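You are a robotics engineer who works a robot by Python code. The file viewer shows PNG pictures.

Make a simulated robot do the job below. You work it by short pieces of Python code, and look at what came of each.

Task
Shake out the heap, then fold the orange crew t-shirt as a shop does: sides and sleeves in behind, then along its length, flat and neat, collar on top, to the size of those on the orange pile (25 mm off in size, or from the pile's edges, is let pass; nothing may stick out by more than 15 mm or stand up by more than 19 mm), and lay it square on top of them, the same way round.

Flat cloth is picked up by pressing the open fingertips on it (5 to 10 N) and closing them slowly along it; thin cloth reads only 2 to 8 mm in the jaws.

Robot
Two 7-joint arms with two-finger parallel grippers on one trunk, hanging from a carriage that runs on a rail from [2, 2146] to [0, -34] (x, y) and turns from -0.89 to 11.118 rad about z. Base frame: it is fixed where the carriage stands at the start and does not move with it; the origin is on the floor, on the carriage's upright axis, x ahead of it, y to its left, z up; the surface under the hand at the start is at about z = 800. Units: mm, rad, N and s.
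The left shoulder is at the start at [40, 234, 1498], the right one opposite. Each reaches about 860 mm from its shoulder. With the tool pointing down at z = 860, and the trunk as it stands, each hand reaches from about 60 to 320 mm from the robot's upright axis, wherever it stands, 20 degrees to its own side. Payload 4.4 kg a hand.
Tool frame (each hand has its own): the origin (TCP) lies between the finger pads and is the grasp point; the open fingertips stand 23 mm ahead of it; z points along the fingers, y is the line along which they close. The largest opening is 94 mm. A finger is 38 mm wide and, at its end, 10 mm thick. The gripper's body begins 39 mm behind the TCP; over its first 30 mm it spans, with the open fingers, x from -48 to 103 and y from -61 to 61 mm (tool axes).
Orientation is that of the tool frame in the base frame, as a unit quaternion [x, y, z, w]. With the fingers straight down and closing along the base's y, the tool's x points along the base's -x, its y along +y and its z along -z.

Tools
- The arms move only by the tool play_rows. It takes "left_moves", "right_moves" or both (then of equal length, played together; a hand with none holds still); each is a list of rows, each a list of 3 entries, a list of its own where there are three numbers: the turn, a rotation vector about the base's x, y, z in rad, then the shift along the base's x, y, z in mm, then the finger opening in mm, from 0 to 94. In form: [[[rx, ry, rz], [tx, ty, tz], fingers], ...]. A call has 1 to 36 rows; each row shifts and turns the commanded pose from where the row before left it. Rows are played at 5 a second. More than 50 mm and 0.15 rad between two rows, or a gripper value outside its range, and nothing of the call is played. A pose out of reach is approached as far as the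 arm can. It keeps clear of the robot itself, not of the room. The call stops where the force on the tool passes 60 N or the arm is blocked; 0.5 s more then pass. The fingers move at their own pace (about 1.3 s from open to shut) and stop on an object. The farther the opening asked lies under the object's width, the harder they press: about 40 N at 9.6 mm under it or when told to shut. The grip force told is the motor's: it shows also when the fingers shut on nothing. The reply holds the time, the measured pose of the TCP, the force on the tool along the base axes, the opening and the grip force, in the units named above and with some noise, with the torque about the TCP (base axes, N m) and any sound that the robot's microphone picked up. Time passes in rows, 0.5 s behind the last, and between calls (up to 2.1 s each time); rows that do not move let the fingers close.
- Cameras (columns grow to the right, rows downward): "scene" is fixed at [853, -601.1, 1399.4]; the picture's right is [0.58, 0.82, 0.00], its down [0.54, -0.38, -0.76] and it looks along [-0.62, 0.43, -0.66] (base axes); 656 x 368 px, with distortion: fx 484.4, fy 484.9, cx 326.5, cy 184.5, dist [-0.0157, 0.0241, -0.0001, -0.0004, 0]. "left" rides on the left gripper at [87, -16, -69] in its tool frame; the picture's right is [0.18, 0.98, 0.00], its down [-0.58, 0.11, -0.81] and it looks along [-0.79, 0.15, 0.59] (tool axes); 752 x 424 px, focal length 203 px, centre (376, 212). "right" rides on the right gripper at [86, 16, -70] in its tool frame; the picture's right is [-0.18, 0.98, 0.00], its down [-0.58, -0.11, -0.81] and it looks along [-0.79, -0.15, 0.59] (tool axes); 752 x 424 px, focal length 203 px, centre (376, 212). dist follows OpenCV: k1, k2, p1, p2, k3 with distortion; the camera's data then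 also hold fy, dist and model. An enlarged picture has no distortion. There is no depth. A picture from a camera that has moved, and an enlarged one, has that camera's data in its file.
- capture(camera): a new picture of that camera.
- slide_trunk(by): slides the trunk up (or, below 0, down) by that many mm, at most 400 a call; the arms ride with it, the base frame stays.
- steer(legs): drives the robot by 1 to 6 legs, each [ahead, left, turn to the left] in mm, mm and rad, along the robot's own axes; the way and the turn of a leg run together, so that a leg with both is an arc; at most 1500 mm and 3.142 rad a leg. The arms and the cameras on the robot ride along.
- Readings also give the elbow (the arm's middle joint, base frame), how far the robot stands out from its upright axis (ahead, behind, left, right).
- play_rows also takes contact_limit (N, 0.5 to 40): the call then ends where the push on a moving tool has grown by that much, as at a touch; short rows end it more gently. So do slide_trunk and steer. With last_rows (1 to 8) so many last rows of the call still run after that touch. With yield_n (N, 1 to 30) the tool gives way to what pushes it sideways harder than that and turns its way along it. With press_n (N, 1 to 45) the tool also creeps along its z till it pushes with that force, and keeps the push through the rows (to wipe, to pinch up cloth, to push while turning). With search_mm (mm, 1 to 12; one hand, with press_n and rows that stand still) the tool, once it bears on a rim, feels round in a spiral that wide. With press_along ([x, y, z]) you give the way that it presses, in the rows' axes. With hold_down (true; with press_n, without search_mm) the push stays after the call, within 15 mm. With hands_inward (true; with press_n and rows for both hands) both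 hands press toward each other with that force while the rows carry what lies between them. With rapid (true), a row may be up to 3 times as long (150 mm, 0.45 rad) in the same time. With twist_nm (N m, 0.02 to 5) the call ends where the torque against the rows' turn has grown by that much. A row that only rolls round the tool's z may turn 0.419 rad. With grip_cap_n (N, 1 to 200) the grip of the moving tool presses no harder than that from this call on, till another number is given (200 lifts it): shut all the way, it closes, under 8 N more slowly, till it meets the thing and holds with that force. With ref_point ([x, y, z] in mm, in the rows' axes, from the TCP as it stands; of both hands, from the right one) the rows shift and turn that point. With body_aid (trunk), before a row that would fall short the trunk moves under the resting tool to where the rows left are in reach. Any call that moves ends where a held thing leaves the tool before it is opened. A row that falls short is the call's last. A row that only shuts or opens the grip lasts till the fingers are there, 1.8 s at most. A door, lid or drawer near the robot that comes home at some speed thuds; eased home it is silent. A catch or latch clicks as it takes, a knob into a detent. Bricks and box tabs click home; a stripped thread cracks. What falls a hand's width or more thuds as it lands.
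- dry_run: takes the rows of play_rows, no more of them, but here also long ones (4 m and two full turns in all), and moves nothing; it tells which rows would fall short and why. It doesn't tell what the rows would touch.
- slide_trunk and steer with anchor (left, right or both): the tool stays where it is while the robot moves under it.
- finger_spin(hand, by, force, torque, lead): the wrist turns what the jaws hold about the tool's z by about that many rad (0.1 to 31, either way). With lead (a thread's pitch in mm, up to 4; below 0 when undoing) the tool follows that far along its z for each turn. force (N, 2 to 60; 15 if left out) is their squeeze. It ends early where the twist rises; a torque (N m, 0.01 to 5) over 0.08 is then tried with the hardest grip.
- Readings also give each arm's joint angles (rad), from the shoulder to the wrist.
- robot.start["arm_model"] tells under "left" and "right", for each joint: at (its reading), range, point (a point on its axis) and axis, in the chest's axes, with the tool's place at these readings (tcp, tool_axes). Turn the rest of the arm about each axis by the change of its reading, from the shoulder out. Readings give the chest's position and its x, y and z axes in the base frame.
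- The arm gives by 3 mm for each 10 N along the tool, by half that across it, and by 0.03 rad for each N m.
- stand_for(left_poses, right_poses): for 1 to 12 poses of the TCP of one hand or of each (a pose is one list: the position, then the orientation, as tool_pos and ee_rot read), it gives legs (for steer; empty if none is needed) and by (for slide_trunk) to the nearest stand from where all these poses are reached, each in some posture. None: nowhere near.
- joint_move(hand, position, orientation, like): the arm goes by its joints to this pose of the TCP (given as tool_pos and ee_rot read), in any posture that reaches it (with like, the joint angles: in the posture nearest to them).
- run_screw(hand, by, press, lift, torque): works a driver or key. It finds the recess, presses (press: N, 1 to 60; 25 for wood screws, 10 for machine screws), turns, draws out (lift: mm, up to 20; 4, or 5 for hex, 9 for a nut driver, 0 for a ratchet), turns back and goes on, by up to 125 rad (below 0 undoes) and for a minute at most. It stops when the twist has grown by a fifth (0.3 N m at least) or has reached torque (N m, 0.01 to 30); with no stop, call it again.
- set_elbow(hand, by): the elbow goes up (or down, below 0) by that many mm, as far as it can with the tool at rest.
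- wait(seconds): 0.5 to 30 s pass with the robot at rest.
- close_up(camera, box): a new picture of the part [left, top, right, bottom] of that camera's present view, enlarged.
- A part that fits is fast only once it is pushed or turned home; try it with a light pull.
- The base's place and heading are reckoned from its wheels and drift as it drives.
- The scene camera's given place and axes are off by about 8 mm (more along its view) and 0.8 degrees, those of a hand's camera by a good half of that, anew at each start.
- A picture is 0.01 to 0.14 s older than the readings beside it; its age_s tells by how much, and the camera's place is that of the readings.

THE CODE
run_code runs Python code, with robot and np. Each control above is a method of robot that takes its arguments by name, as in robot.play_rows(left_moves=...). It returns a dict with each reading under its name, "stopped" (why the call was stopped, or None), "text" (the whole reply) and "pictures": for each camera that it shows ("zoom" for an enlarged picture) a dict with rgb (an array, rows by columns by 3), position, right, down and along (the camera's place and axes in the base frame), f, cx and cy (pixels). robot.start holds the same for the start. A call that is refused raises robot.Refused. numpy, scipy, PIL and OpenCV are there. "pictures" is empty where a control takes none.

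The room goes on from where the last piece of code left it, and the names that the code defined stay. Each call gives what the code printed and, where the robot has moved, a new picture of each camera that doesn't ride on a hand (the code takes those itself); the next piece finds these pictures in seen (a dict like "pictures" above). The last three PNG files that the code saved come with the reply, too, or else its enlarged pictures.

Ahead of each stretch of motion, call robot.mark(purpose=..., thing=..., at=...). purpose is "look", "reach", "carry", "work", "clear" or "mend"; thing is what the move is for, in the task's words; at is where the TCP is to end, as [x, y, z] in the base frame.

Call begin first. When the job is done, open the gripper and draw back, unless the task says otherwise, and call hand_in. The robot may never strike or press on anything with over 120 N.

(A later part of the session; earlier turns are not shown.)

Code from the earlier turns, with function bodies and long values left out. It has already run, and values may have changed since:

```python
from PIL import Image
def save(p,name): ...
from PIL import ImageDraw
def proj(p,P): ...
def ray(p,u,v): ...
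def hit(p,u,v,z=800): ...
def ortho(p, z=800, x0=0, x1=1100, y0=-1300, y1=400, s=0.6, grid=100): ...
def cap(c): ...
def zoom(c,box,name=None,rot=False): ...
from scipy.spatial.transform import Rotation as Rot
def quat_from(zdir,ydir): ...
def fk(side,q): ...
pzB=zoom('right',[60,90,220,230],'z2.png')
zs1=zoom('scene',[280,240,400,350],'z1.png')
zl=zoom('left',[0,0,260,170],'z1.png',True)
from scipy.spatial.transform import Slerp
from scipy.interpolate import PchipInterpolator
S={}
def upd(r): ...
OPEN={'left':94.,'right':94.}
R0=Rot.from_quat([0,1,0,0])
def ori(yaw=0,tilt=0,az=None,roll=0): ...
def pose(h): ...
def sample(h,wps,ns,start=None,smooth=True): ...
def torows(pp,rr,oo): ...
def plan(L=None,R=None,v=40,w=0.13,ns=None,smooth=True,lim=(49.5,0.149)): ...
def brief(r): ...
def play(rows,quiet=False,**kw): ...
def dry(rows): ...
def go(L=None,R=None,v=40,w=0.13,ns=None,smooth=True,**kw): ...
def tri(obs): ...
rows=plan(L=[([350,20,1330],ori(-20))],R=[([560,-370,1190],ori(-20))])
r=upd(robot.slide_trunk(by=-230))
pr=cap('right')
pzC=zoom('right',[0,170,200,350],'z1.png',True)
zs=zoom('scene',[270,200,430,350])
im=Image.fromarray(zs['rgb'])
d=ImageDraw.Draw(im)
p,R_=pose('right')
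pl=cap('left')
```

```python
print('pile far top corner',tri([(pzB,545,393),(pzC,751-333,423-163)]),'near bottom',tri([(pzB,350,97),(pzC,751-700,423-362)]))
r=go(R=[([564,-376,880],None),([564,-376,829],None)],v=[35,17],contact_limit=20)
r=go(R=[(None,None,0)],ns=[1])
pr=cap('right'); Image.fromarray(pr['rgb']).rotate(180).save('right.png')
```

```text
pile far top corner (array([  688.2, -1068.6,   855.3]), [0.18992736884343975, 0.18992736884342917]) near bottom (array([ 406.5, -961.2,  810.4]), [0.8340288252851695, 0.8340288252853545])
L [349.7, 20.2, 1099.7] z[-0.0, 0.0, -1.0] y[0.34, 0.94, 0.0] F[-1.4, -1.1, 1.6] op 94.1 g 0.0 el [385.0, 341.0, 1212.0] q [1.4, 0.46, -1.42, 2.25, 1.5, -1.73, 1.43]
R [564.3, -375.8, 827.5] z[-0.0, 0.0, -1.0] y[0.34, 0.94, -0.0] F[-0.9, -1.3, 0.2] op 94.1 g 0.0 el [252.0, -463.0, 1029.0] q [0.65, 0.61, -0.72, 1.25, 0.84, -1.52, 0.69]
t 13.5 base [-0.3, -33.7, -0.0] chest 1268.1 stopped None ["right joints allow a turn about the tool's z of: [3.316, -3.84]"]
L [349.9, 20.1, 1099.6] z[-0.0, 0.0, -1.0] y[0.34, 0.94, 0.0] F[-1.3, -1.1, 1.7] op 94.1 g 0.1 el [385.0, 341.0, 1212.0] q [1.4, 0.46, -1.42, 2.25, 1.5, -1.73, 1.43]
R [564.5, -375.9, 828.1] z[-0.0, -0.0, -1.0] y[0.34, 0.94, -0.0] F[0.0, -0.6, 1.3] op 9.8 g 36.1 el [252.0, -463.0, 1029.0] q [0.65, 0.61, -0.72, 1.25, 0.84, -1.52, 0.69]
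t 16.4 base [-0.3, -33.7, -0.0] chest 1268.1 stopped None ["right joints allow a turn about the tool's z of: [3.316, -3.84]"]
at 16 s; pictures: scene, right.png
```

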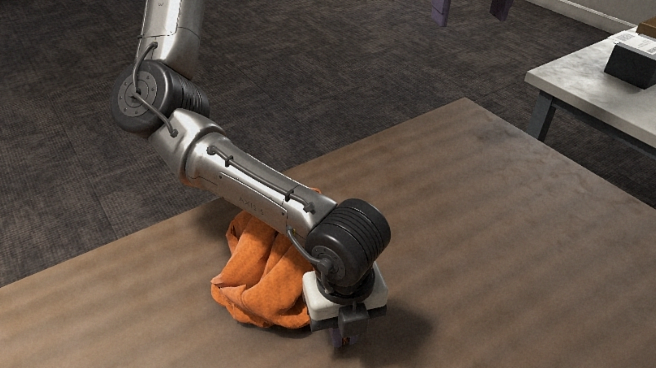

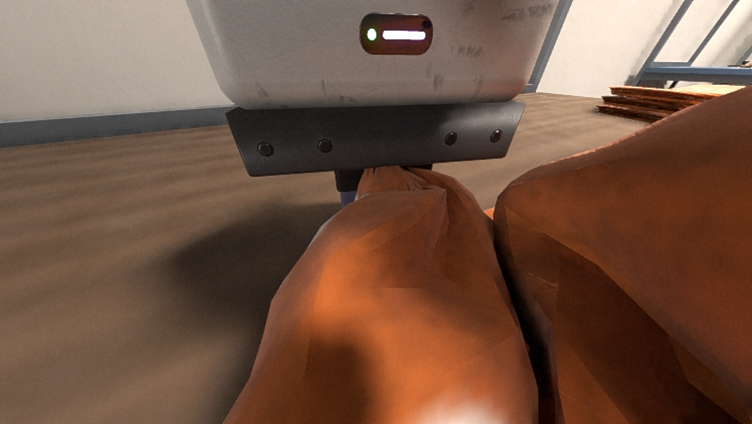

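```python
robot.mark(purpose='work',thing='orange crew t-shirt (lift and shake out)',at=[530,-270,1540])
rows=plan(L=[([330,70,1150],ori(-35,20)),([310,120,1230],ori(-55,55))],R=[([545,-360,1100],ori(-10,15)),([530,-270,1540],ori(0,80))],v=45)
dry(rows)
r=play(rows)
def look(c,name=None):
    p=cap(c); im=Image.fromarray(p['rgb'])
    if c!='scene' and p['down'][2]>0: im=im.rotate(180)
    im.save(name or c+'.png'); return p
pl=look('left');pr=look('right')
```

```text
dry 17 rows: left hand would fall short: row 7, 8, 9, 10, 11, 12, 13, 14, 15, 16, 17 (row 7: joint 4 at its end (1 is at the shoulder); short by 11.0 mm and 0.07 rad; the last pose is in reach with the trunk moved by -150.0 mm; with body_aid the robot looks for a place from which the rows are in reach)
L [334.5, 63.3, 1143.5] z[0.24, -0.17, -0.96] y[0.54, 0.84, -0.01] F[1.9, -0.2, 1.1] op 94.1 g 0.1 el [355.0, 406.0, 1236.0] q [1.44, 0.65, -1.32, 2.51, 1.37, -1.66, 1.24]
R [543.9, -360.0, 1100.4] z[0.26, -0.04, -0.96] y[0.18, 0.98, 0.0] F[0.8, -3.5, -1.7] op 9.4 g 34.9 el [261.0, -539.0, 1136.0] q [0.94, 0.87, -0.73, 1.86, 1.05, -1.81, 0.87]
t 18.3 base [-0.3, -33.8, -0.0] chest 1268.6 stopped None ['left hand out of reach, approached as far as the arm can: row 7 (row 7: joint 4 at its end (1 is at the shoulder); short by 11.0 mm and 0.07 rad)', "left joints allow a turn about the tool's z of: [4.189, -1.745]", "right joints allow a turn about the tool's z of: [2.269, -4.014]"]
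at 19 s; pictures: scene, left.png, right.png
```

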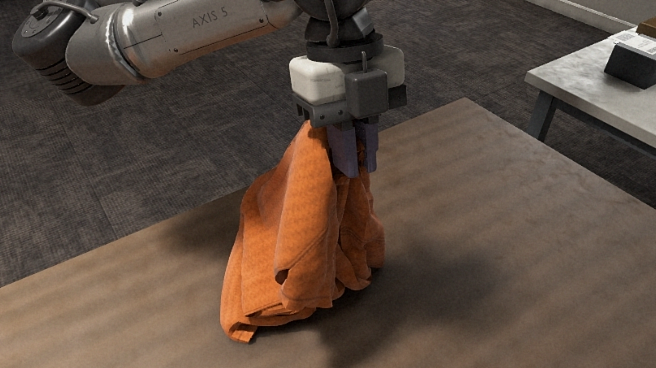

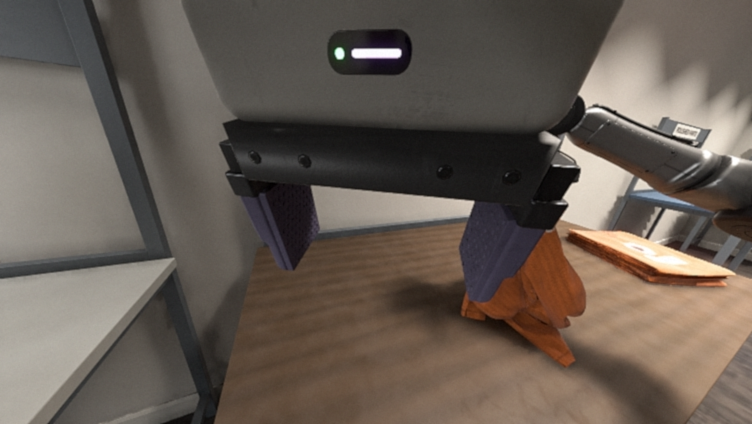

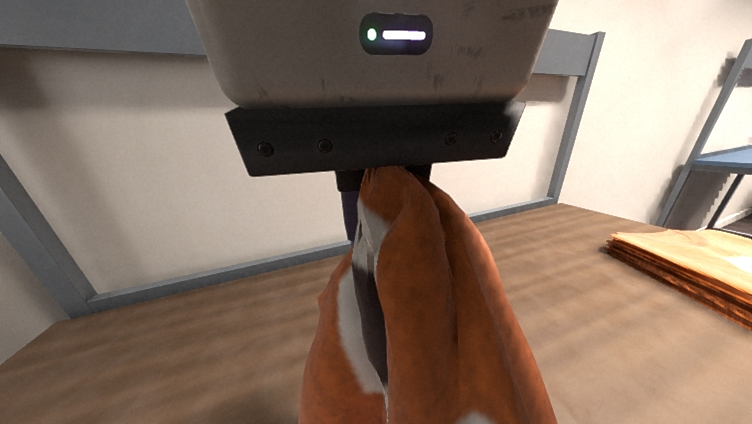

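```python
def go(L=None,R=None,v=40,w=0.13,ns=None,smooth=True,check=True,**kw):
    rows=plan(L,R,v,w,ns,smooth)
    if check:
        d=dry(rows)
        if 'every row is in reach' not in d['text']: raise RuntimeError('not played')
    return play(rows,**kw)
r=go(L=[([500,160,1200],ori(-85,55))],R=[([530,-290,1540],ori(0,80))],v=45)
pl=look('left');pr=look('right')
```

```text
dry 10 rows: every row is in reach
L [499.9, 160.4, 1199.8] z[0.07, -0.82, -0.57] y[1.0, 0.08, 0.01] F[1.9, 0.5, 2.2] op 94.1 g 0.2 el [255.0, 501.0, 1197.0] q [1.15, 0.99, -0.96, 1.91, 2.03, -1.1, -0.72]
R [530.5, -289.6, 1540.1] z[0.98, -0.0, -0.18] y[-0.0, 1.0, -0.0] F[1.5, -2.6, -1.4] op 8.8 g 32.8 el [336.0, -494.0, 1316.0] q [1.63, 0.7, -0.64, 1.96, 0.7, -1.68, 0.73]
t 23.9 base [-0.3, -33.7, -0.0] chest 1274.1 stopped None ["left joints allow a turn about the tool's z of: [2.443, -4.363]", "right joints allow a turn about the tool's z of: [3.491, -4.189]"]
at 25 s; pictures: scene, left.png, right.png
```

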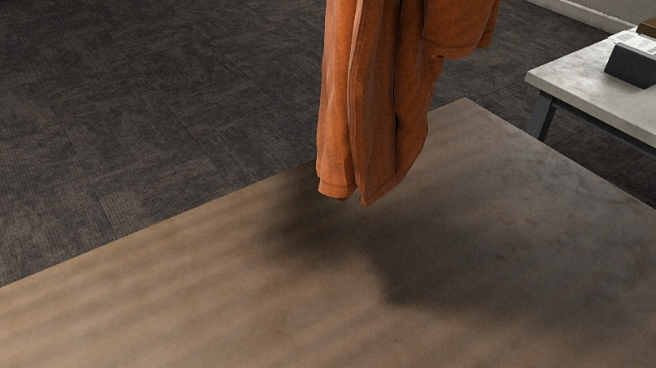

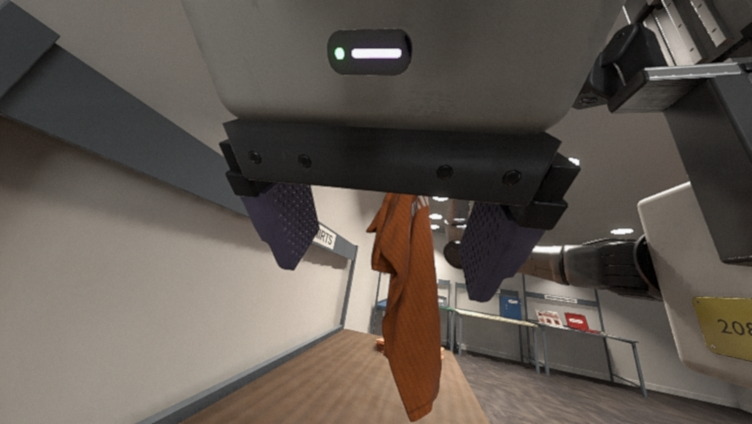

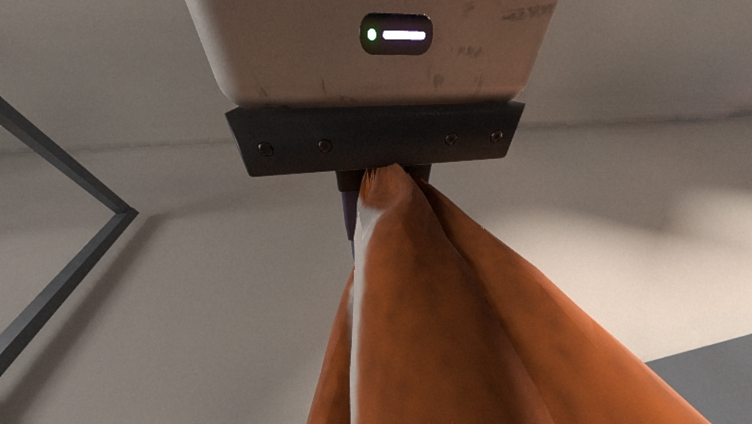

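```python
zl1=zoom('left',[250,120,450,250],'z1.png',True)
zl2=zoom('left',[250,0,450,130],'z2.png',True)
zs=zoom('scene',[260,0,560,215],'z3.png')
```

```text
at 27 s; pictures: z1.png, z2.png, z3.png
```

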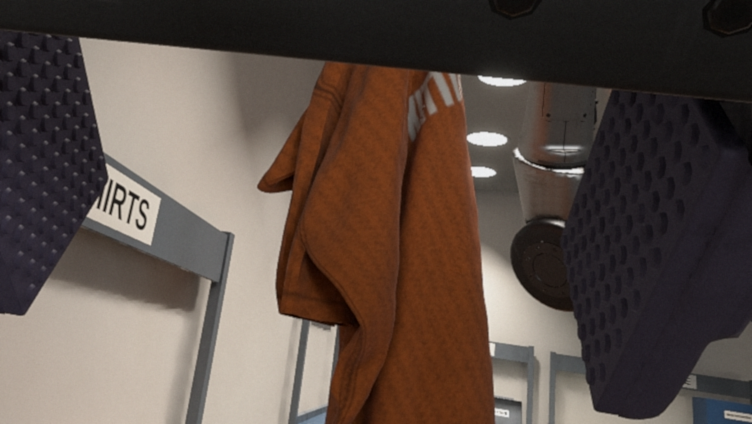

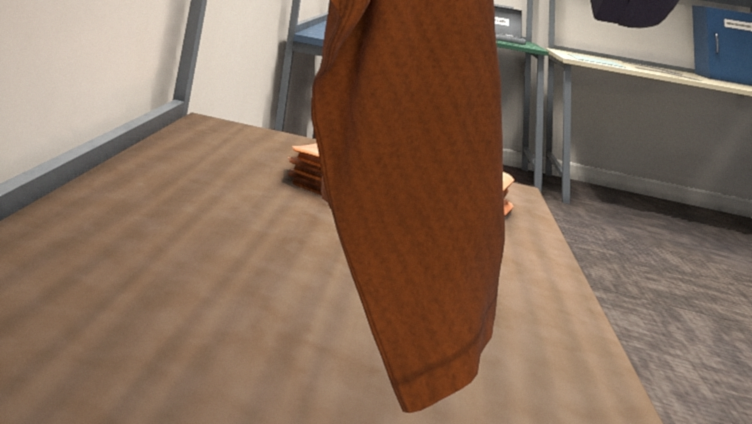

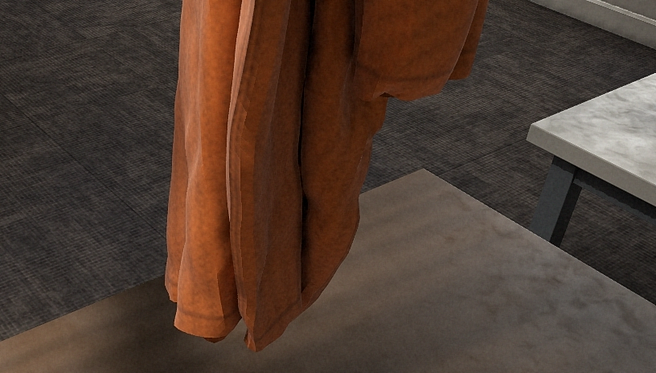

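```python
robot.mark(purpose='reach',thing='orange crew t-shirt (its shoulder)',at=[590,-230,1350])
r=go(L=[([580,-20,1330],ori(-95,72))],v=40)
pl2=look('left')
zl3=zoom('left',[230,0,530,230],'z1.png',True)
```

```text
dry 6 rows: every row is in reach
L [579.9, -20.5, 1329.3] z[-0.09, -0.95, -0.31] y[1.0, -0.09, -0.0] F[3.7, -1.9, 1.0] op 94.1 g 0.2 el [390.0, 333.0, 1223.0] q [1.39, 0.42, -0.92, 1.43, 2.12, -1.13, -0.73]
R [530.3, -289.3, 1539.7] z[0.98, -0.0, -0.18] y[-0.0, 1.0, -0.0] F[0.3, -2.9, -2.5] op 8.8 g 32.9 el [337.0, -491.0, 1314.0] q [1.64, 0.7, -0.64, 1.94, 0.71, -1.68, 0.72]
t 28.8 base [-0.3, -33.7, -0.0] chest 1267.5 stopped None ["left joints allow a turn about the tool's z of: [2.269, -4.189]"]
at 29 s; pictures: scene, left.png, z1.png
```

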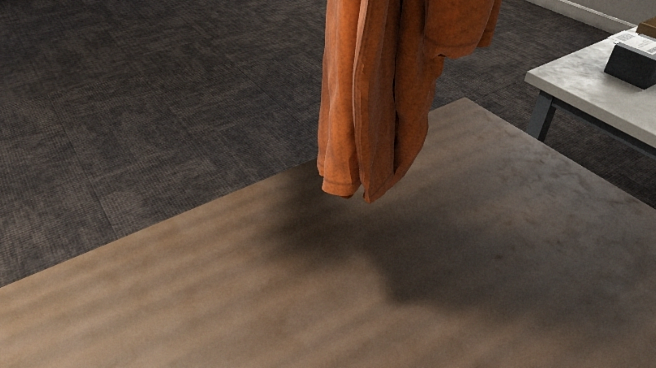

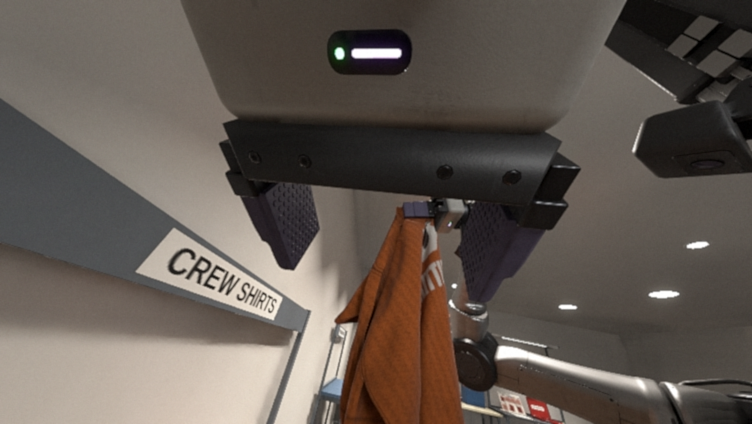

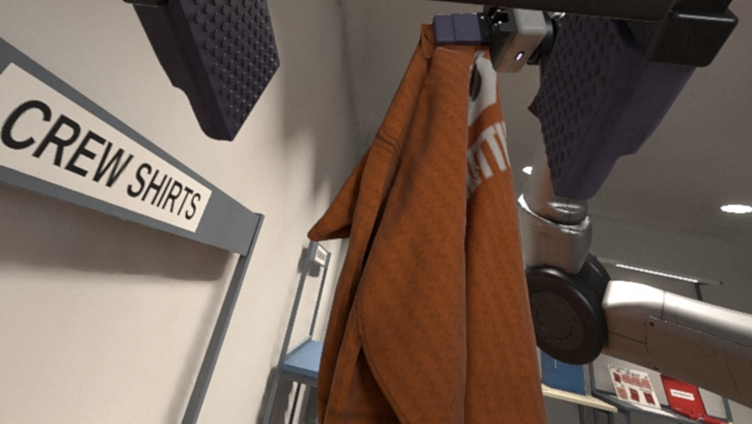

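```python
zl4=zoom('left',[320,90,440,215],'z1.png',True)
print(zl4['f'])
def U(u,v): return (751-u,423-v)
for nm,a,b in [('far sleeve tip',(260,187),(310,236)),('armhole seam',(322,92),(385,140)),('armpit kink',(303,240),(360,312))]:
    print(nm,tri([(zl1,*U(*a)),(zl3,*U(*b))]))
print('cuff',tri([(zl1,*U(280,313)),(zs,462,78)]),tri([(zl1,*U(280,313)),(zs,440,92)]))
```

```text
689.3
far sleeve tip (array([ 632.3, -301.2, 1299.5]), [0.28742124886898013, 0.28742124886918474])
armhole seam (array([ 581.6, -270. , 1384.5]), [1.5021926753107053, 1.5021926753107189])
armpit kink (array([ 579.1, -273.7, 1254. ]), [2.8327527039183833, 2.8327527039181177])
cuff (array([ 577.4, -212.7, 1190.2]), [1.2963980615256585, 1.296398061525531]) (array([ 583. , -237.7, 1191.2]), [0.9838526358567203, 0.9838526358568971])
at 29 s; pictures: z1.png
```

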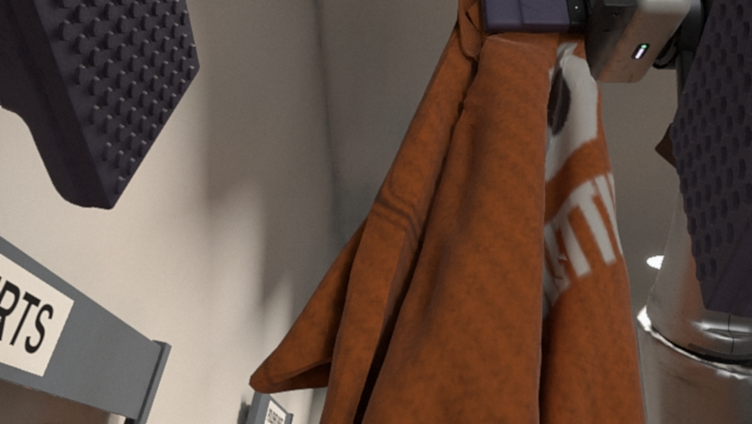

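```python
r=go(L=[([603,-175,1385],ori(-103,85),55)],v=35)
pl3=look('left')
zl5=zoom('left',[270,60,500,230],'z1.png',True)
```

```text
dry 5 rows: every row is in reach
L [602.8, -174.9, 1385.4] z[-0.22, -0.97, -0.09] y[0.98, -0.22, -0.0] F[4.9, 0.4, 1.1] op 54.6 g 0.1 el [414.0, 172.0, 1256.0] q [1.49, -0.02, -0.85, 0.95, 2.21, -1.13, -0.95]
R [530.5, -289.6, 1539.8] z[0.98, -0.0, -0.18] y[-0.0, 1.0, -0.0] F[1.1, -2.1, -3.1] op 8.8 g 32.4 el [337.0, -491.0, 1313.0] q [1.65, 0.7, -0.64, 1.94, 0.71, -1.68, 0.72]
t 30.8 base [-0.3, -33.7, -0.0] chest 1266.1 stopped None ["left joints allow a turn about the tool's z of: [2.094, -4.189]"]
at 31 s; pictures: scene, left.png, z1.png
```

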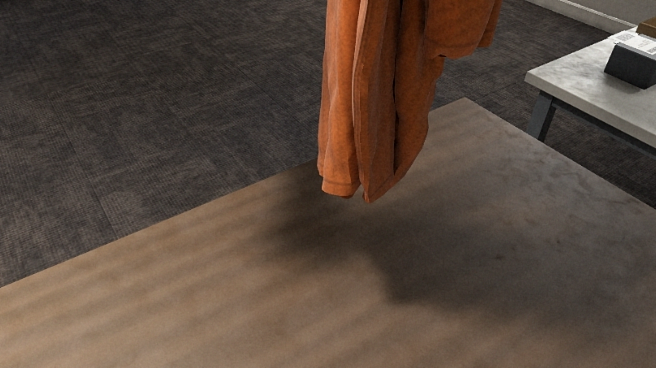

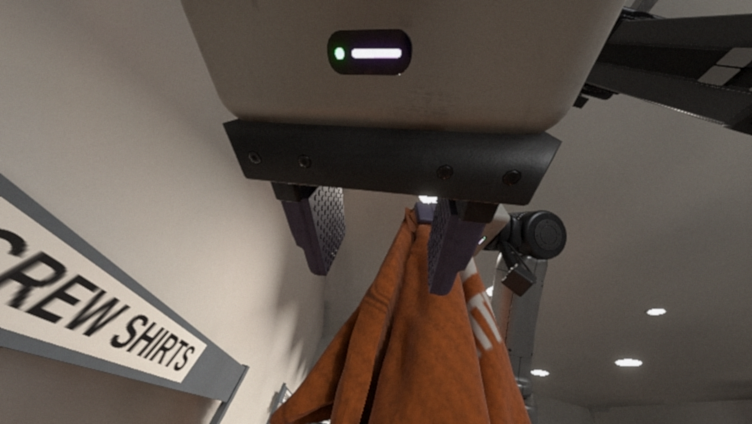

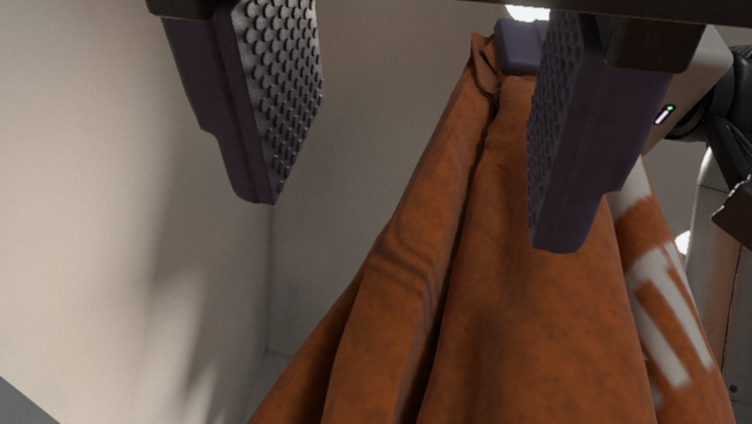

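```python
print('seam right corner',tri([(zl4,*U(412,222)),(zl5,*U(424,278)),(zl1,*U(340,103))]))
print('seam left corner',tri([(zl4,*U(376,198)),(zl5,*U(372,246)),(zl1,*U(317,88))]))
print('text',tri([(zl4,*U(612,258)),(zl5,*U(706,362))]))
im=Image.fromarray(zl5['rgb']).rotate(180);d=ImageDraw.Draw(im)
for y in (-230,-250,-270,-290):
    for x in (560,570,580,590,600):
        u,v=U(*proj(zl5,[x,y,1385])); d.ellipse([u-2,v-2,u+2,v+2],fill=(0,255,0) if x!=580 else (0,0,255))
    d.text((u-40,v-5),str(y))
im.save('z1.png')
```

```text
seam right corner (array([ 569.9, -291.5, 1387.4]), [0.7489476430765585, 4.8970186430003055, 5.11349336298885])
seam left corner (array([ 591.9, -290.4, 1396.7]), [0.30842401232474753, 2.1020764881267504, 1.794839704116609])
text (array([ 470.3, -273.9, 1382.8]), [0.2770083221928974, 0.277008322192919])
at 31 s; pictures: z1.png
```

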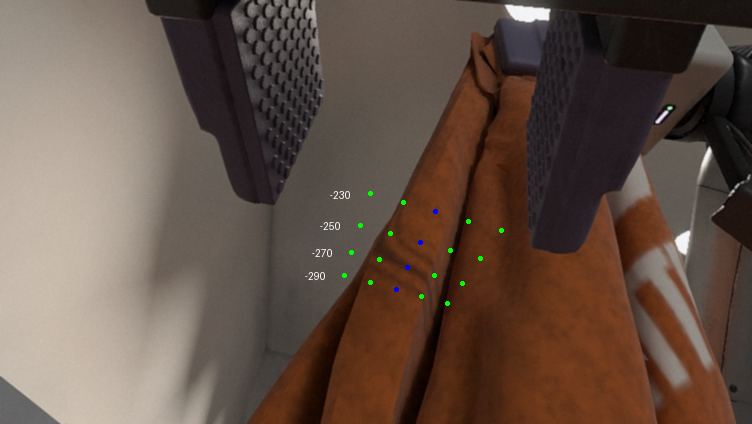

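```python
r=go(L=[([593,-232,1385],ori(-103,85),44)],v=25)
pl4=look('left')
zl6=zoom('left',[270,60,500,230],'z1.png',True)
```

```text
dry 3 rows: every row is in reach
L [593.2, -232.0, 1385.0] z[-0.22, -0.97, -0.09] y[0.97, -0.23, -0.0] F[4.6, -1.1, 0.9] op 43.8 g 0.1 el [408.0, 125.0, 1265.0] q [1.51, -0.15, -0.85, 0.84, 2.17, -1.1, -0.97]
R [530.5, -289.6, 1539.9] z[0.98, -0.0, -0.18] y[-0.0, 1.0, -0.0] F[1.3, -2.6, -2.8] op 8.8 g 32.6 el [337.0, -491.0, 1313.0] q [1.65, 0.7, -0.64, 1.94, 0.71, -1.68, 0.72]
t 32.5 base [-0.3, -33.7, -0.0] chest 1266.1 stopped None ["left joints allow a turn about the tool's z of: [2.094, -4.189]"]
at 33 s; pictures: scene, left.png, z1.png
```

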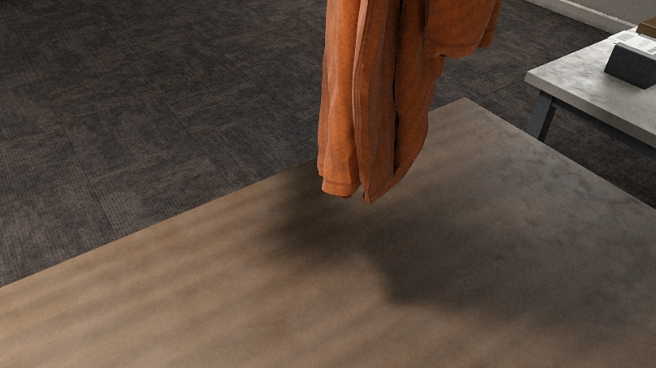

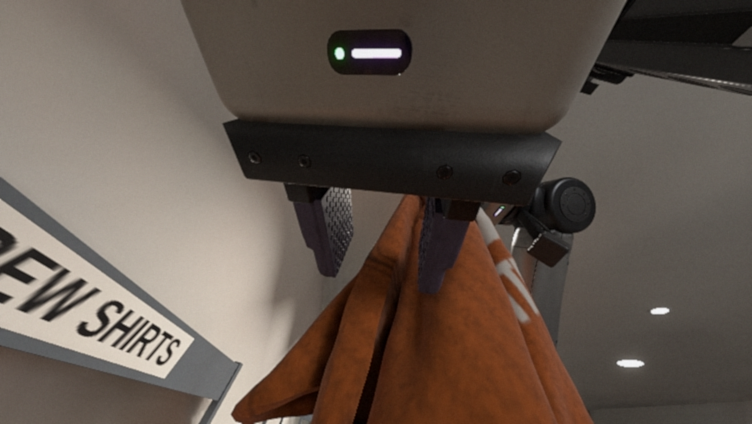

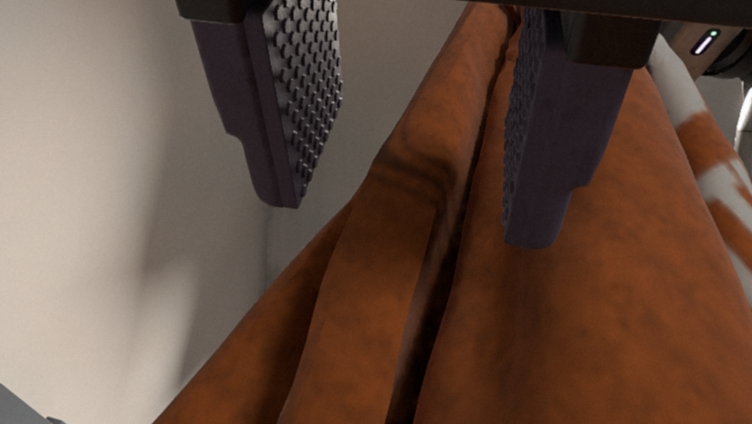

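```python
a=tri([(zl6,*U(444,192)),(zl5,*U(424,278))]);b=tri([(zl6,*U(374,160)),(zl5,*U(372,246))])
print(a,b)
p,R_=pose('left')
print(R_.inv().apply(a[0]-p),R_.inv().apply(b[0]-p))
print('gap lower',[R_.inv().apply(hit(zl6,*U(450,280),z)-p) for z in(1360,1370,1380)])
```

```text
(array([ 571.2, -278.2, 1386.7]), [1.0722434588981058, 1.0722434588981986]) (array([ 592. , -291.2, 1399.4]), [0.4338725725611937, 0.43387257256108536])
[ -6.1 -11.   49.7] [-19.4  12.2  56.5]
gap lower [array([ 20.9, -16.5,  47.7]), array([  9. , -16.5,  68.9]), array([ -2.9, -16.5,  90.2])]
at 33 s; pictures: none, as the robot has not moved
```

```python
p,R_=pose('left')
r=go(L=[(p+R_.apply([0,6,20]),None,34),(p+R_.apply([0,6,50]),None,34)],v=[12,12])
zl7=zoom('left',[270,60,500,230],'z1.png',True)
```

```text
dry 5 rows: every row is in reach
L [587.5, -282.5, 1380.0] z[-0.22, -0.97, -0.09] y[0.97, -0.22, -0.0] F[5.0, 0.2, 0.3] op 33.6 g 0.0 el [395.0, 80.0, 1283.0] q [1.56, -0.27, -0.88, 0.68, 2.21, -1.07, -1.05]
R [530.4, -289.7, 1540.1] z[0.98, -0.0, -0.18] y[-0.0, 1.0, -0.0] F[1.1, -2.2, -3.0] op 8.8 g 32.7 el [337.0, -492.0, 1314.0] q [1.64, 0.7, -0.64, 1.95, 0.71, -1.68, 0.73]
t 34.4 base [-0.3, -33.7, -0.0] chest 1268.9 stopped None ["left joints allow a turn about the tool's z of: [1.92, -4.189]"]
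at 35 s; pictures: scene, z1.png
```

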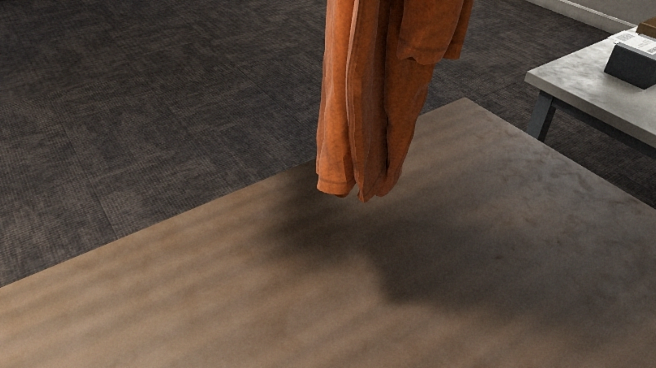

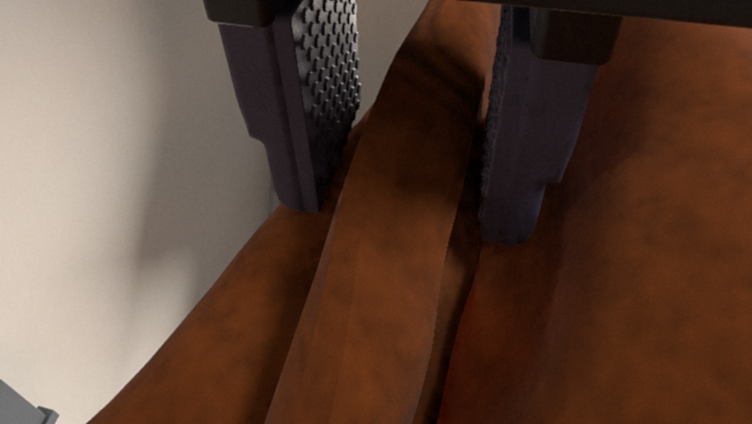

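```python
p,R_=pose('left')
r=go(L=[(p+R_.apply([-3,0,10]),None,34),(None,None,0)],ns=[1,1],smooth=False)
zl8=zoom('left',[270,60,500,230],'z1.png',True)
pl=look('left')
```

```text
dry 2 rows: every row is in reach
L [585.8, -292.3, 1382.0] z[-0.22, -0.97, -0.09] y[0.97, -0.22, 0.0] F[5.3, -1.9, 1.0] op 3.1 g 39.9 el [391.0, 70.0, 1289.0] q [1.57, -0.3, -0.87, 0.63, 2.21, -1.08, -1.08]
R [530.6, -289.7, 1539.8] z[0.98, -0.0, -0.18] y[-0.0, 1.0, -0.0] F[1.7, -1.7, -2.8] op 8.8 g 32.6 el [337.0, -492.0, 1314.0] q [1.64, 0.7, -0.64, 1.95, 0.7, -1.68, 0.73]
t 37.0 base [-0.3, -33.7, -0.0] chest 1268.8 stopped None ["left joints allow a turn about the tool's z of: [1.92, -4.189]"]
at 38 s; pictures: scene, z1.png, left.png
```

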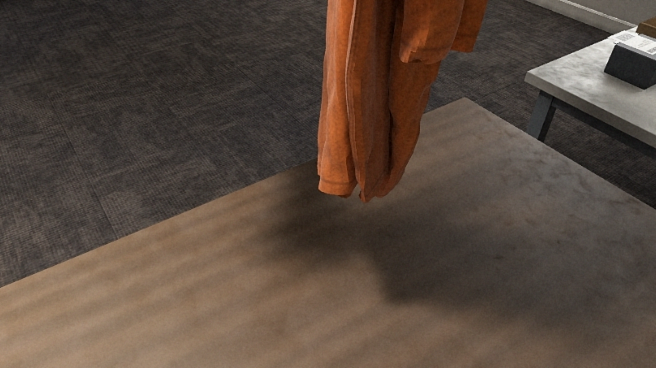

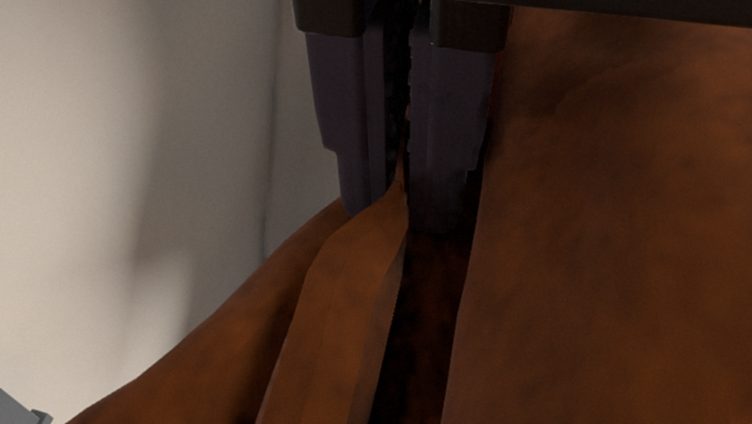

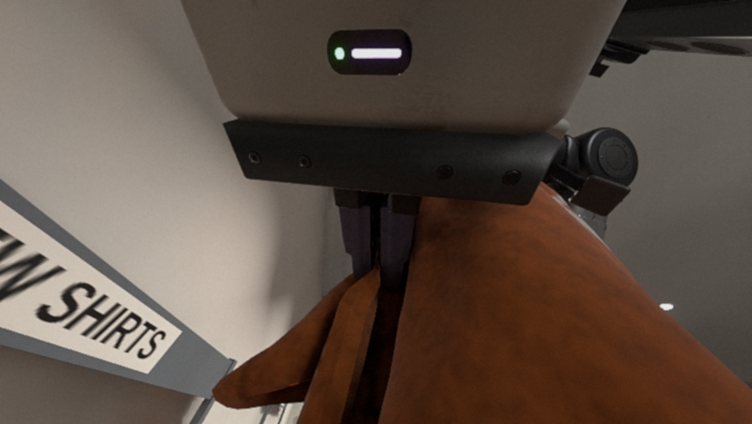

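```python
robot.mark(purpose='work',thing='orange crew t-shirt (hang it by one shoulder)',at=[520,-150,1590])
r=upd(robot.slide_trunk(by=190)); brief(r)
r=go(L=[([560,-215,1580],ori(-97,65,az=-70)),([530,-150,1590],ori(-90,55,az=-20))],R=[([525,-310,1650],ori(0,75)),([510,-290,1560],ori(0,70))],v=35)
pl=look('left');pr=look('right')
```

```text
L [585.5, -291.9, 1571.8] z[-0.22, -0.97, -0.08] y[0.97, -0.22, 0.0] F[4.3, 0.1, 0.1] op 3.1 g 39.9 el [391.0, 69.0, 1477.0] q [1.57, -0.3, -0.86, 0.63, 2.2, -1.08, -1.07]
R [530.3, -289.8, 1729.7] z[0.98, -0.0, -0.18] y[-0.0, 1.0, -0.0] F[-0.8, -1.4, -2.8] op 8.8 g 32.2 el [337.0, -491.0, 1503.0] q [1.64, 0.7, -0.64, 1.94, 0.71, -1.68, 0.72]
t 41.1 base [-0.3, -33.7, -0.0] chest 1457.0 stopped None []
dry 13 rows: every row is in reach
L [529.1, -151.6, 1589.7] z[0.77, -0.28, -0.57] y[0.62, 0.14, 0.77] F[-1.6, -6.6, -1.2] op 3.1 g 40.3 el [350.0, 216.0, 1669.0] q [2.17, 0.12, -1.63, 1.62, 1.25, -1.2, 0.1]
R [509.8, -288.3, 1560.8] z[0.94, 0.0, -0.34] y[-0.0, 1.0, 0.0] F[3.1, 3.5, 3.5] op 9.1 g 33.1 el [297.0, -535.0, 1408.0] q [1.29, 0.85, -0.64, 2.27, 0.7, -1.68, 0.92]
t 44.5 base [-0.3, -33.7, -0.0] chest 1457.7 stopped None ["left joints allow a turn about the tool's z of: [3.142, -3.665]", "right joints allow a turn about the tool's z of: [2.618, -4.363]"]
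at 45 s; pictures: scene, left.png, right.png
```

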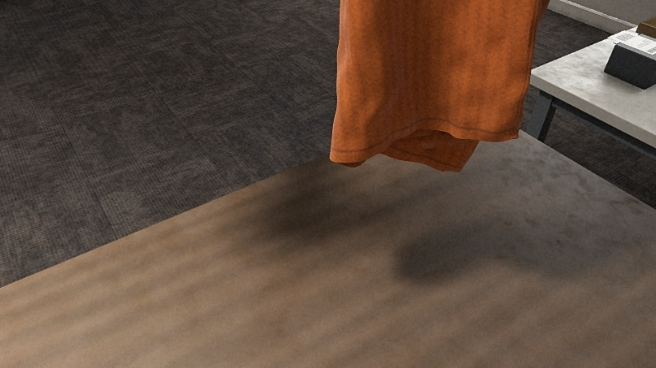

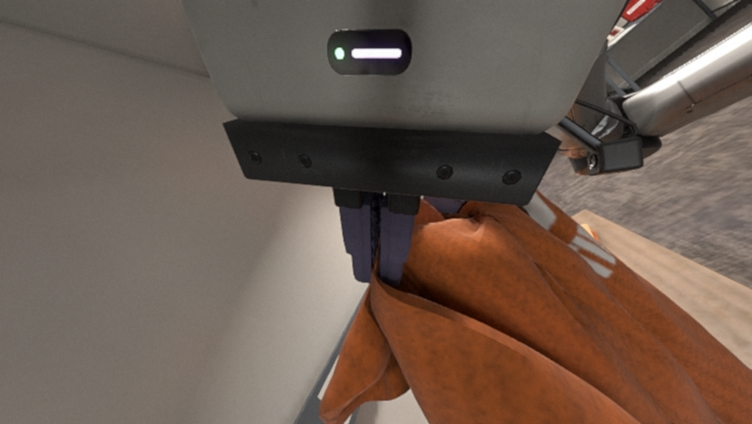

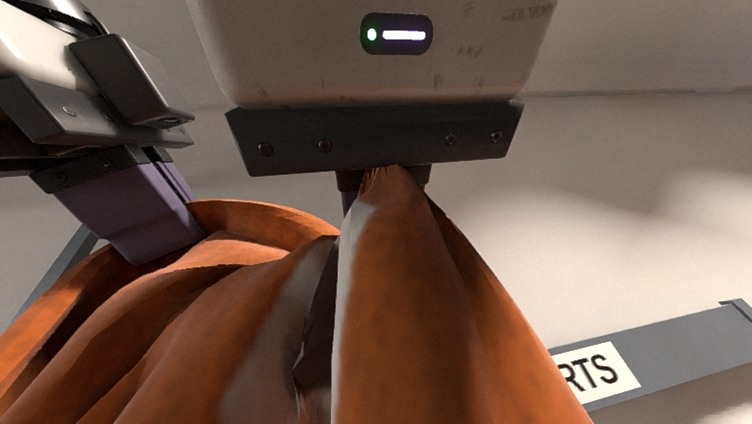

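```python
robot.mark(purpose='reach',thing='orange crew t-shirt (other shoulder)',at=[520,-430,1250])
rows=plan(R=[([510,-272,1555],None,60),([500,-275,1560],None,80),([455,-330,1570],ori(10,62),80),([470,-440,1420],ori(50,62),70),([520,-460,1260],ori(88,65),60)],ns=[2,2,3,5,5])
d=dry(rows)
if 'every row' in d['text']:
    r=play(rows)
    pr=look('right');pl=look('left')
```

```text
dry 17 rows: every row is in reach
L [529.9, -149.9, 1590.4] z[0.77, -0.28, -0.57] y[0.62, 0.14, 0.77] F[0.8, -1.7, -0.2] op 3.1 g 40.3 el [350.0, 218.0, 1669.0] q [2.17, 0.12, -1.63, 1.62, 1.25, -1.21, 0.1]
R [519.5, -461.3, 1259.3] z[0.03, 0.9, -0.43] y[-1.0, 0.03, -0.01] F[-0.7, -1.9, -1.4] op 60.2 g 0.2 el [188.0, -584.0, 1323.0] q [0.7, 1.06, -0.59, 1.28, 2.28, -1.55, -1.51]
t 49.6 base [-0.3, -33.7, -0.0] chest 1457.8 stopped None ["right joints allow a turn about the tool's z of: [4.712, -1.571]"]
at 50 s; pictures: scene, right.png, left.png
```

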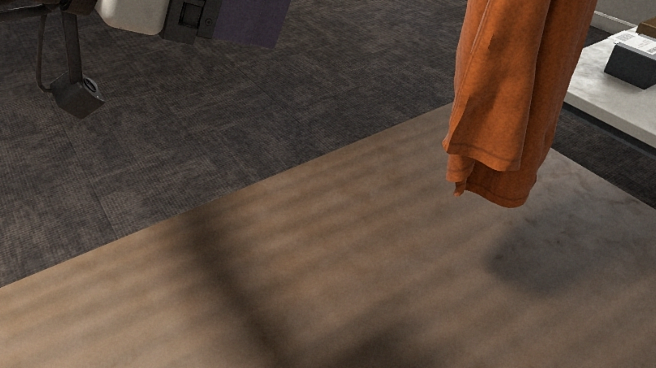

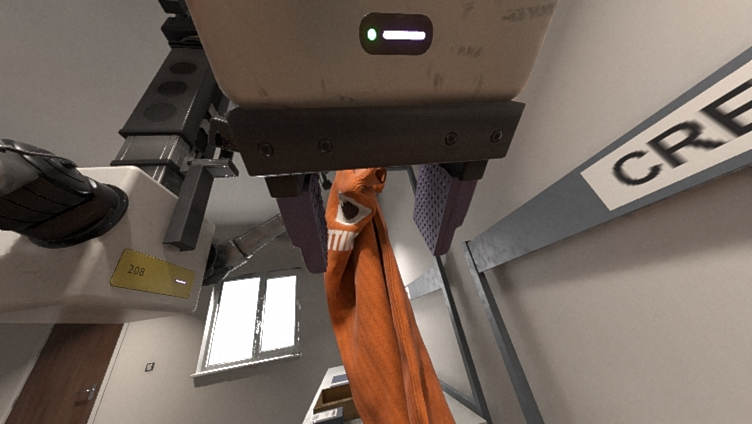

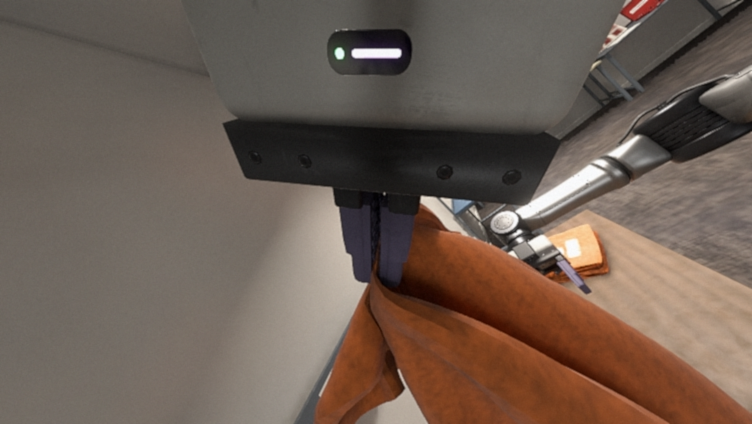

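```python
zr1=zoom('right',[300,150,480,265],'z1.png',True)
zr2=zoom('right',[250,0,480,160],'z2.png',True)
zl=zoom('left',[250,0,500,200],'z3.png',True)
```

```text
at 52 s; pictures: z1.png, z2.png, z3.png
```

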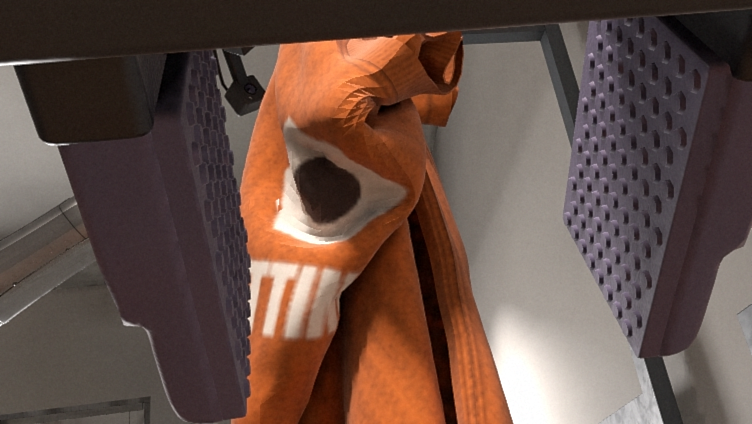

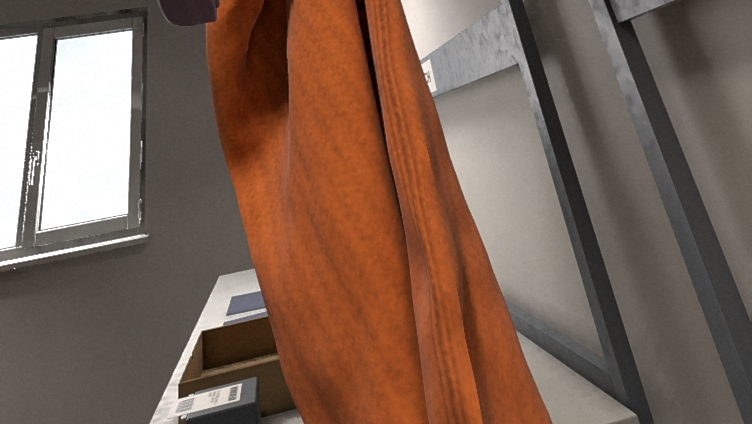

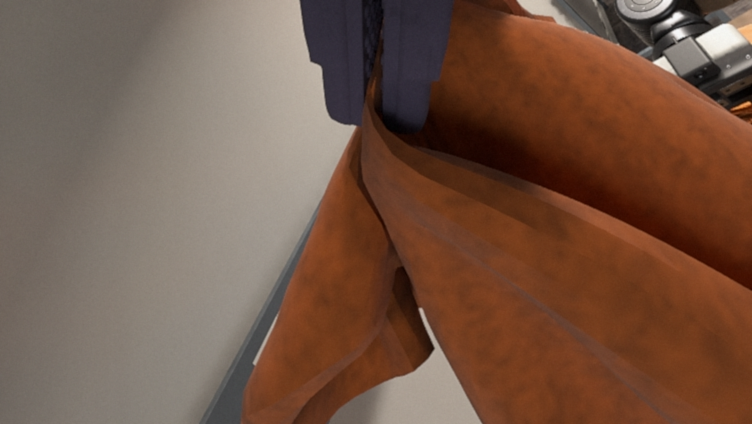

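```python
robot.mark(purpose='mend',thing='orange crew t-shirt (other sleeve)',at=[610,-180,1500])
r=go(R=[([610,-340,1510],ori(92,68),60)],v=40)
pr2=look('right')
zr3=zoom('right',[260,70,500,260],'z1.png',True)
```

```text
dry 8 rows: every row is in reach
L [529.8, -149.9, 1590.1] z[0.77, -0.28, -0.57] y[0.62, 0.14, 0.77] F[0.3, -2.1, 0.8] op 3.1 g 40.2 el [350.0, 218.0, 1670.0] q [2.17, 0.12, -1.63, 1.63, 1.25, -1.21, 0.1]
R [609.7, -339.8, 1509.4] z[-0.03, 0.93, -0.38] y[-1.0, -0.03, 0.0] F[0.5, -3.4, -1.8] op 60.2 g 0.1 el [327.0, -504.0, 1414.0] q [1.33, 0.74, -0.67, 1.12, 2.2, -1.68, -1.02]
t 53.8 base [-0.3, -33.7, -0.0] chest 1458.4 stopped None ["right joints allow a turn about the tool's z of: [4.363, -2.094]"]
at 54 s; pictures: scene, right.png, z1.png
```

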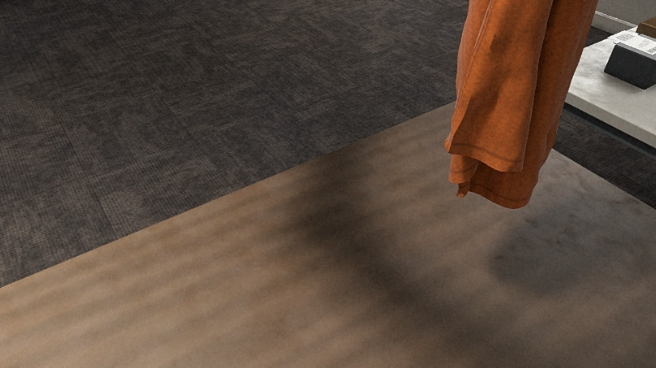

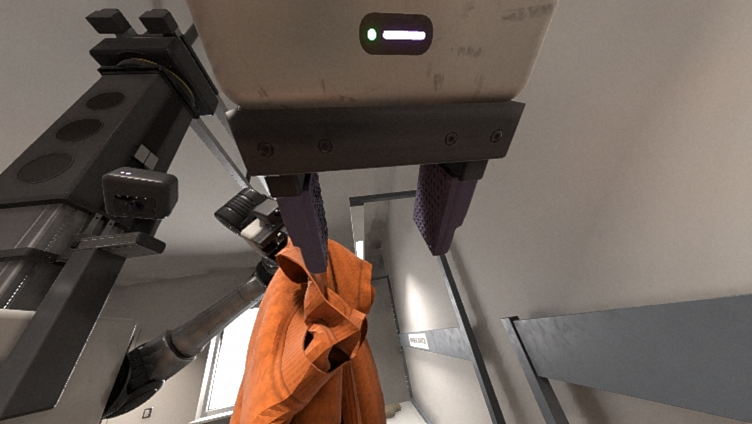

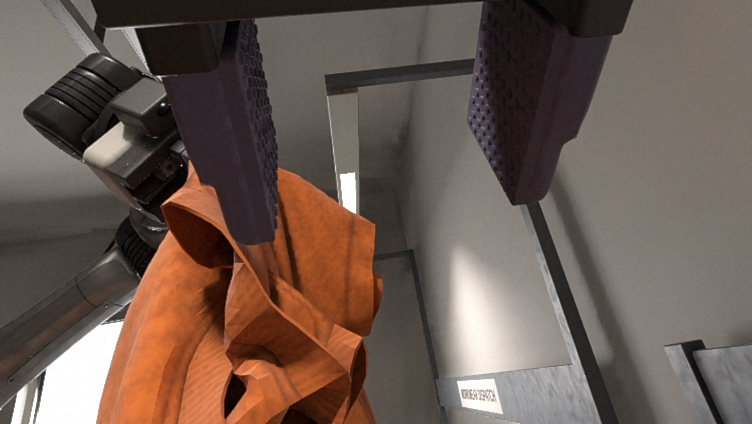

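```python
zr4=zoom('right',[340,30,520,200],'z1.png',True)
zl9=zoom('left',[300,0,480,130],'z2.png',True)
pr2=cap('right')
print(zr4['position'],zl9['position'])
```

```text
[ 596.7 -437.3 1456.7] [ 478.7  -49.4 1592.8]
at 54 s; pictures: z1.png, z2.png
```

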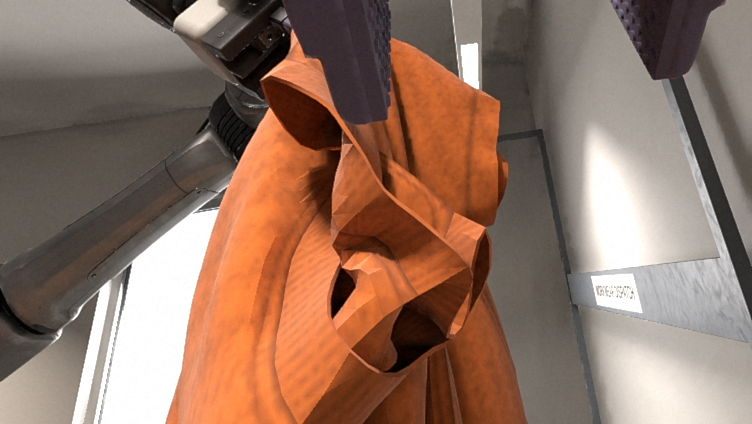

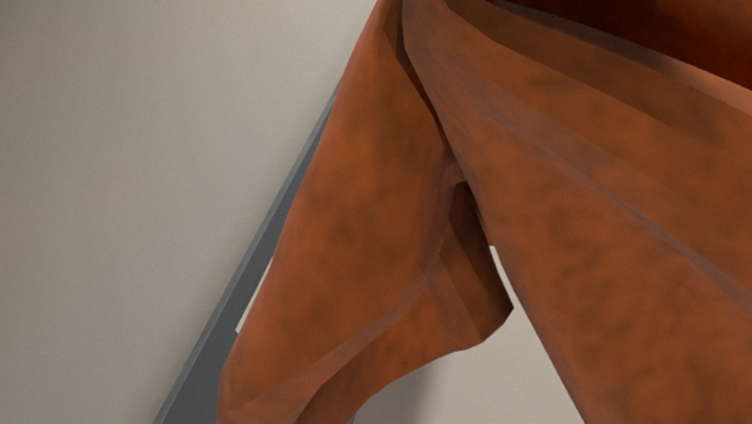

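```python
pl=cap('left')
for a in [(500,100),(495,225),(508,170)]:
    for b in [(235,423),(512,310),(237,330),(440,258)]:
        print(a,b,tri([(zr4,*U(*a)),(zl9,*U(*b))]))
print('prev view',tri([(zr4,*U(495,225)),(zr1,*U(443,126))]),tri([(zr4,*U(508,170)),(zr1,*U(458,92))]),tri([(zr4,*U(385,372)),(zr1,*U(420,93))]),tri([(zr4,*U(455,335)),(zr1,*U(447,88))]))
print(U(*proj(zr4,pose('left')[0])),U(*proj(zr4,pose('left')[0]+pose('left')[1].apply([0,0,23]))))
```

```text
(500, 100) (235, 423) (array([ 618.6, -104.9, 1545.1]), [11.504195369317243, 11.504195369316628])
(500, 100) (512, 310) (array([ 607. , -143.4, 1521.5]), [25.359478008044093, 25.35947800804421])
(500, 100) (237, 330) (array([ 619.7, -113.9, 1546.8]), [6.973302737295858, 6.973302737295633])
(500, 100) (440, 258) (array([ 612.4, -145.9, 1527.4]), [17.342585011695302, 17.34258501169517])
(495, 225) (235, 423) (array([ 616.5, -103.2, 1507.1]), [24.96497788607817, 24.96497788607843])
(495, 225) (512, 310) (array([ 608.6, -147.4, 1483.9]), [4.569632236221961, 4.569632236221771])
(495, 225) (237, 330) (array([ 616.2, -112.5, 1510.4]), [28.80700838254933, 28.807008382549142])
(495, 225) (440, 258) (array([ 612.6, -148.8, 1492. ]), [13.608479408973412, 13.608479408973471])
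(508, 170) (235, 423) (array([ 623.2, -104. , 1521.5]), [9.215371280356582, 9.21537128035658])
(508, 170) (512, 310) (array([ 612.3, -146.6, 1497.9]), [8.833747669943126, 8.833747669943573])
(508, 170) (237, 330) (array([ 623.3, -113.4, 1524.2]), [13.537583976969334, 13.537583976968978])
(508, 170) (440, 258) (array([ 616.9, -148.4, 1505.2]), [0.03892955485589993, 0.03892955485591814])
prev view (array([ 604.7, -150. , 1480.4]), [1.2280101629136628, 1.228010162913666]) (array([ 616.8, -155.7, 1503.8]), [0.3878976756988071, 0.3878976756989699]) (array([ 567.8, -249.5, 1438.3]), [2.70876760466423, 2.708767604664251]) (array([ 586.3, -242.9, 1444.1]), [0.39653014035210477, 0.39653014035215817])
(np.float64(341.4486910678062), np.float64(46.51851101109992)) (np.float64(370.0773546348627), np.float64(58.747394745214535))
at 54 s; pictures: none, as the robot has not moved
```

```python
p,R_=pose('left')
Rn=Rot.from_euler('z',-72,degrees=True)*R_
r=go(L=[([520,-130,1590],Rn)],R=[([565,-340,1515],ori(100,70),50)],v=30)
pr3=look('right')
zr5=zoom('right',[280,50,480,220],'z1.png',True)
zl10=zoom('left',[250,0,480,160],'z2.png',True)
```

```text
dry 10 rows: every row is in reach
L [519.5, -129.9, 1590.6] z[-0.03, -0.82, -0.57] y[0.33, -0.55, 0.77] F[4.0, -0.5, 1.0] op 2.8 g 40.1 el [400.0, 270.0, 1544.0] q [1.78, 0.26, -1.21, 1.43, 2.06, -1.1, -1.6]
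R [565.3, -340.0, 1515.0] z[-0.17, 0.93, -0.34] y[-0.98, -0.18, 0.0] F[0.3, -1.3, -0.9] op 50.4 g 0.1 el [312.0, -519.0, 1403.0] q [1.28, 0.79, -0.64, 1.24, 2.34, -1.74, -1.01]
t 56.8 base [-0.3, -33.7, -0.0] chest 1458.1 stopped None ["left joints allow a turn about the tool's z of: [1.396, -5.061]", "right joints allow a turn about the tool's z of: [4.363, -2.094]"]
at 58 s; pictures: scene, right.png, z1.png, z2.png
```

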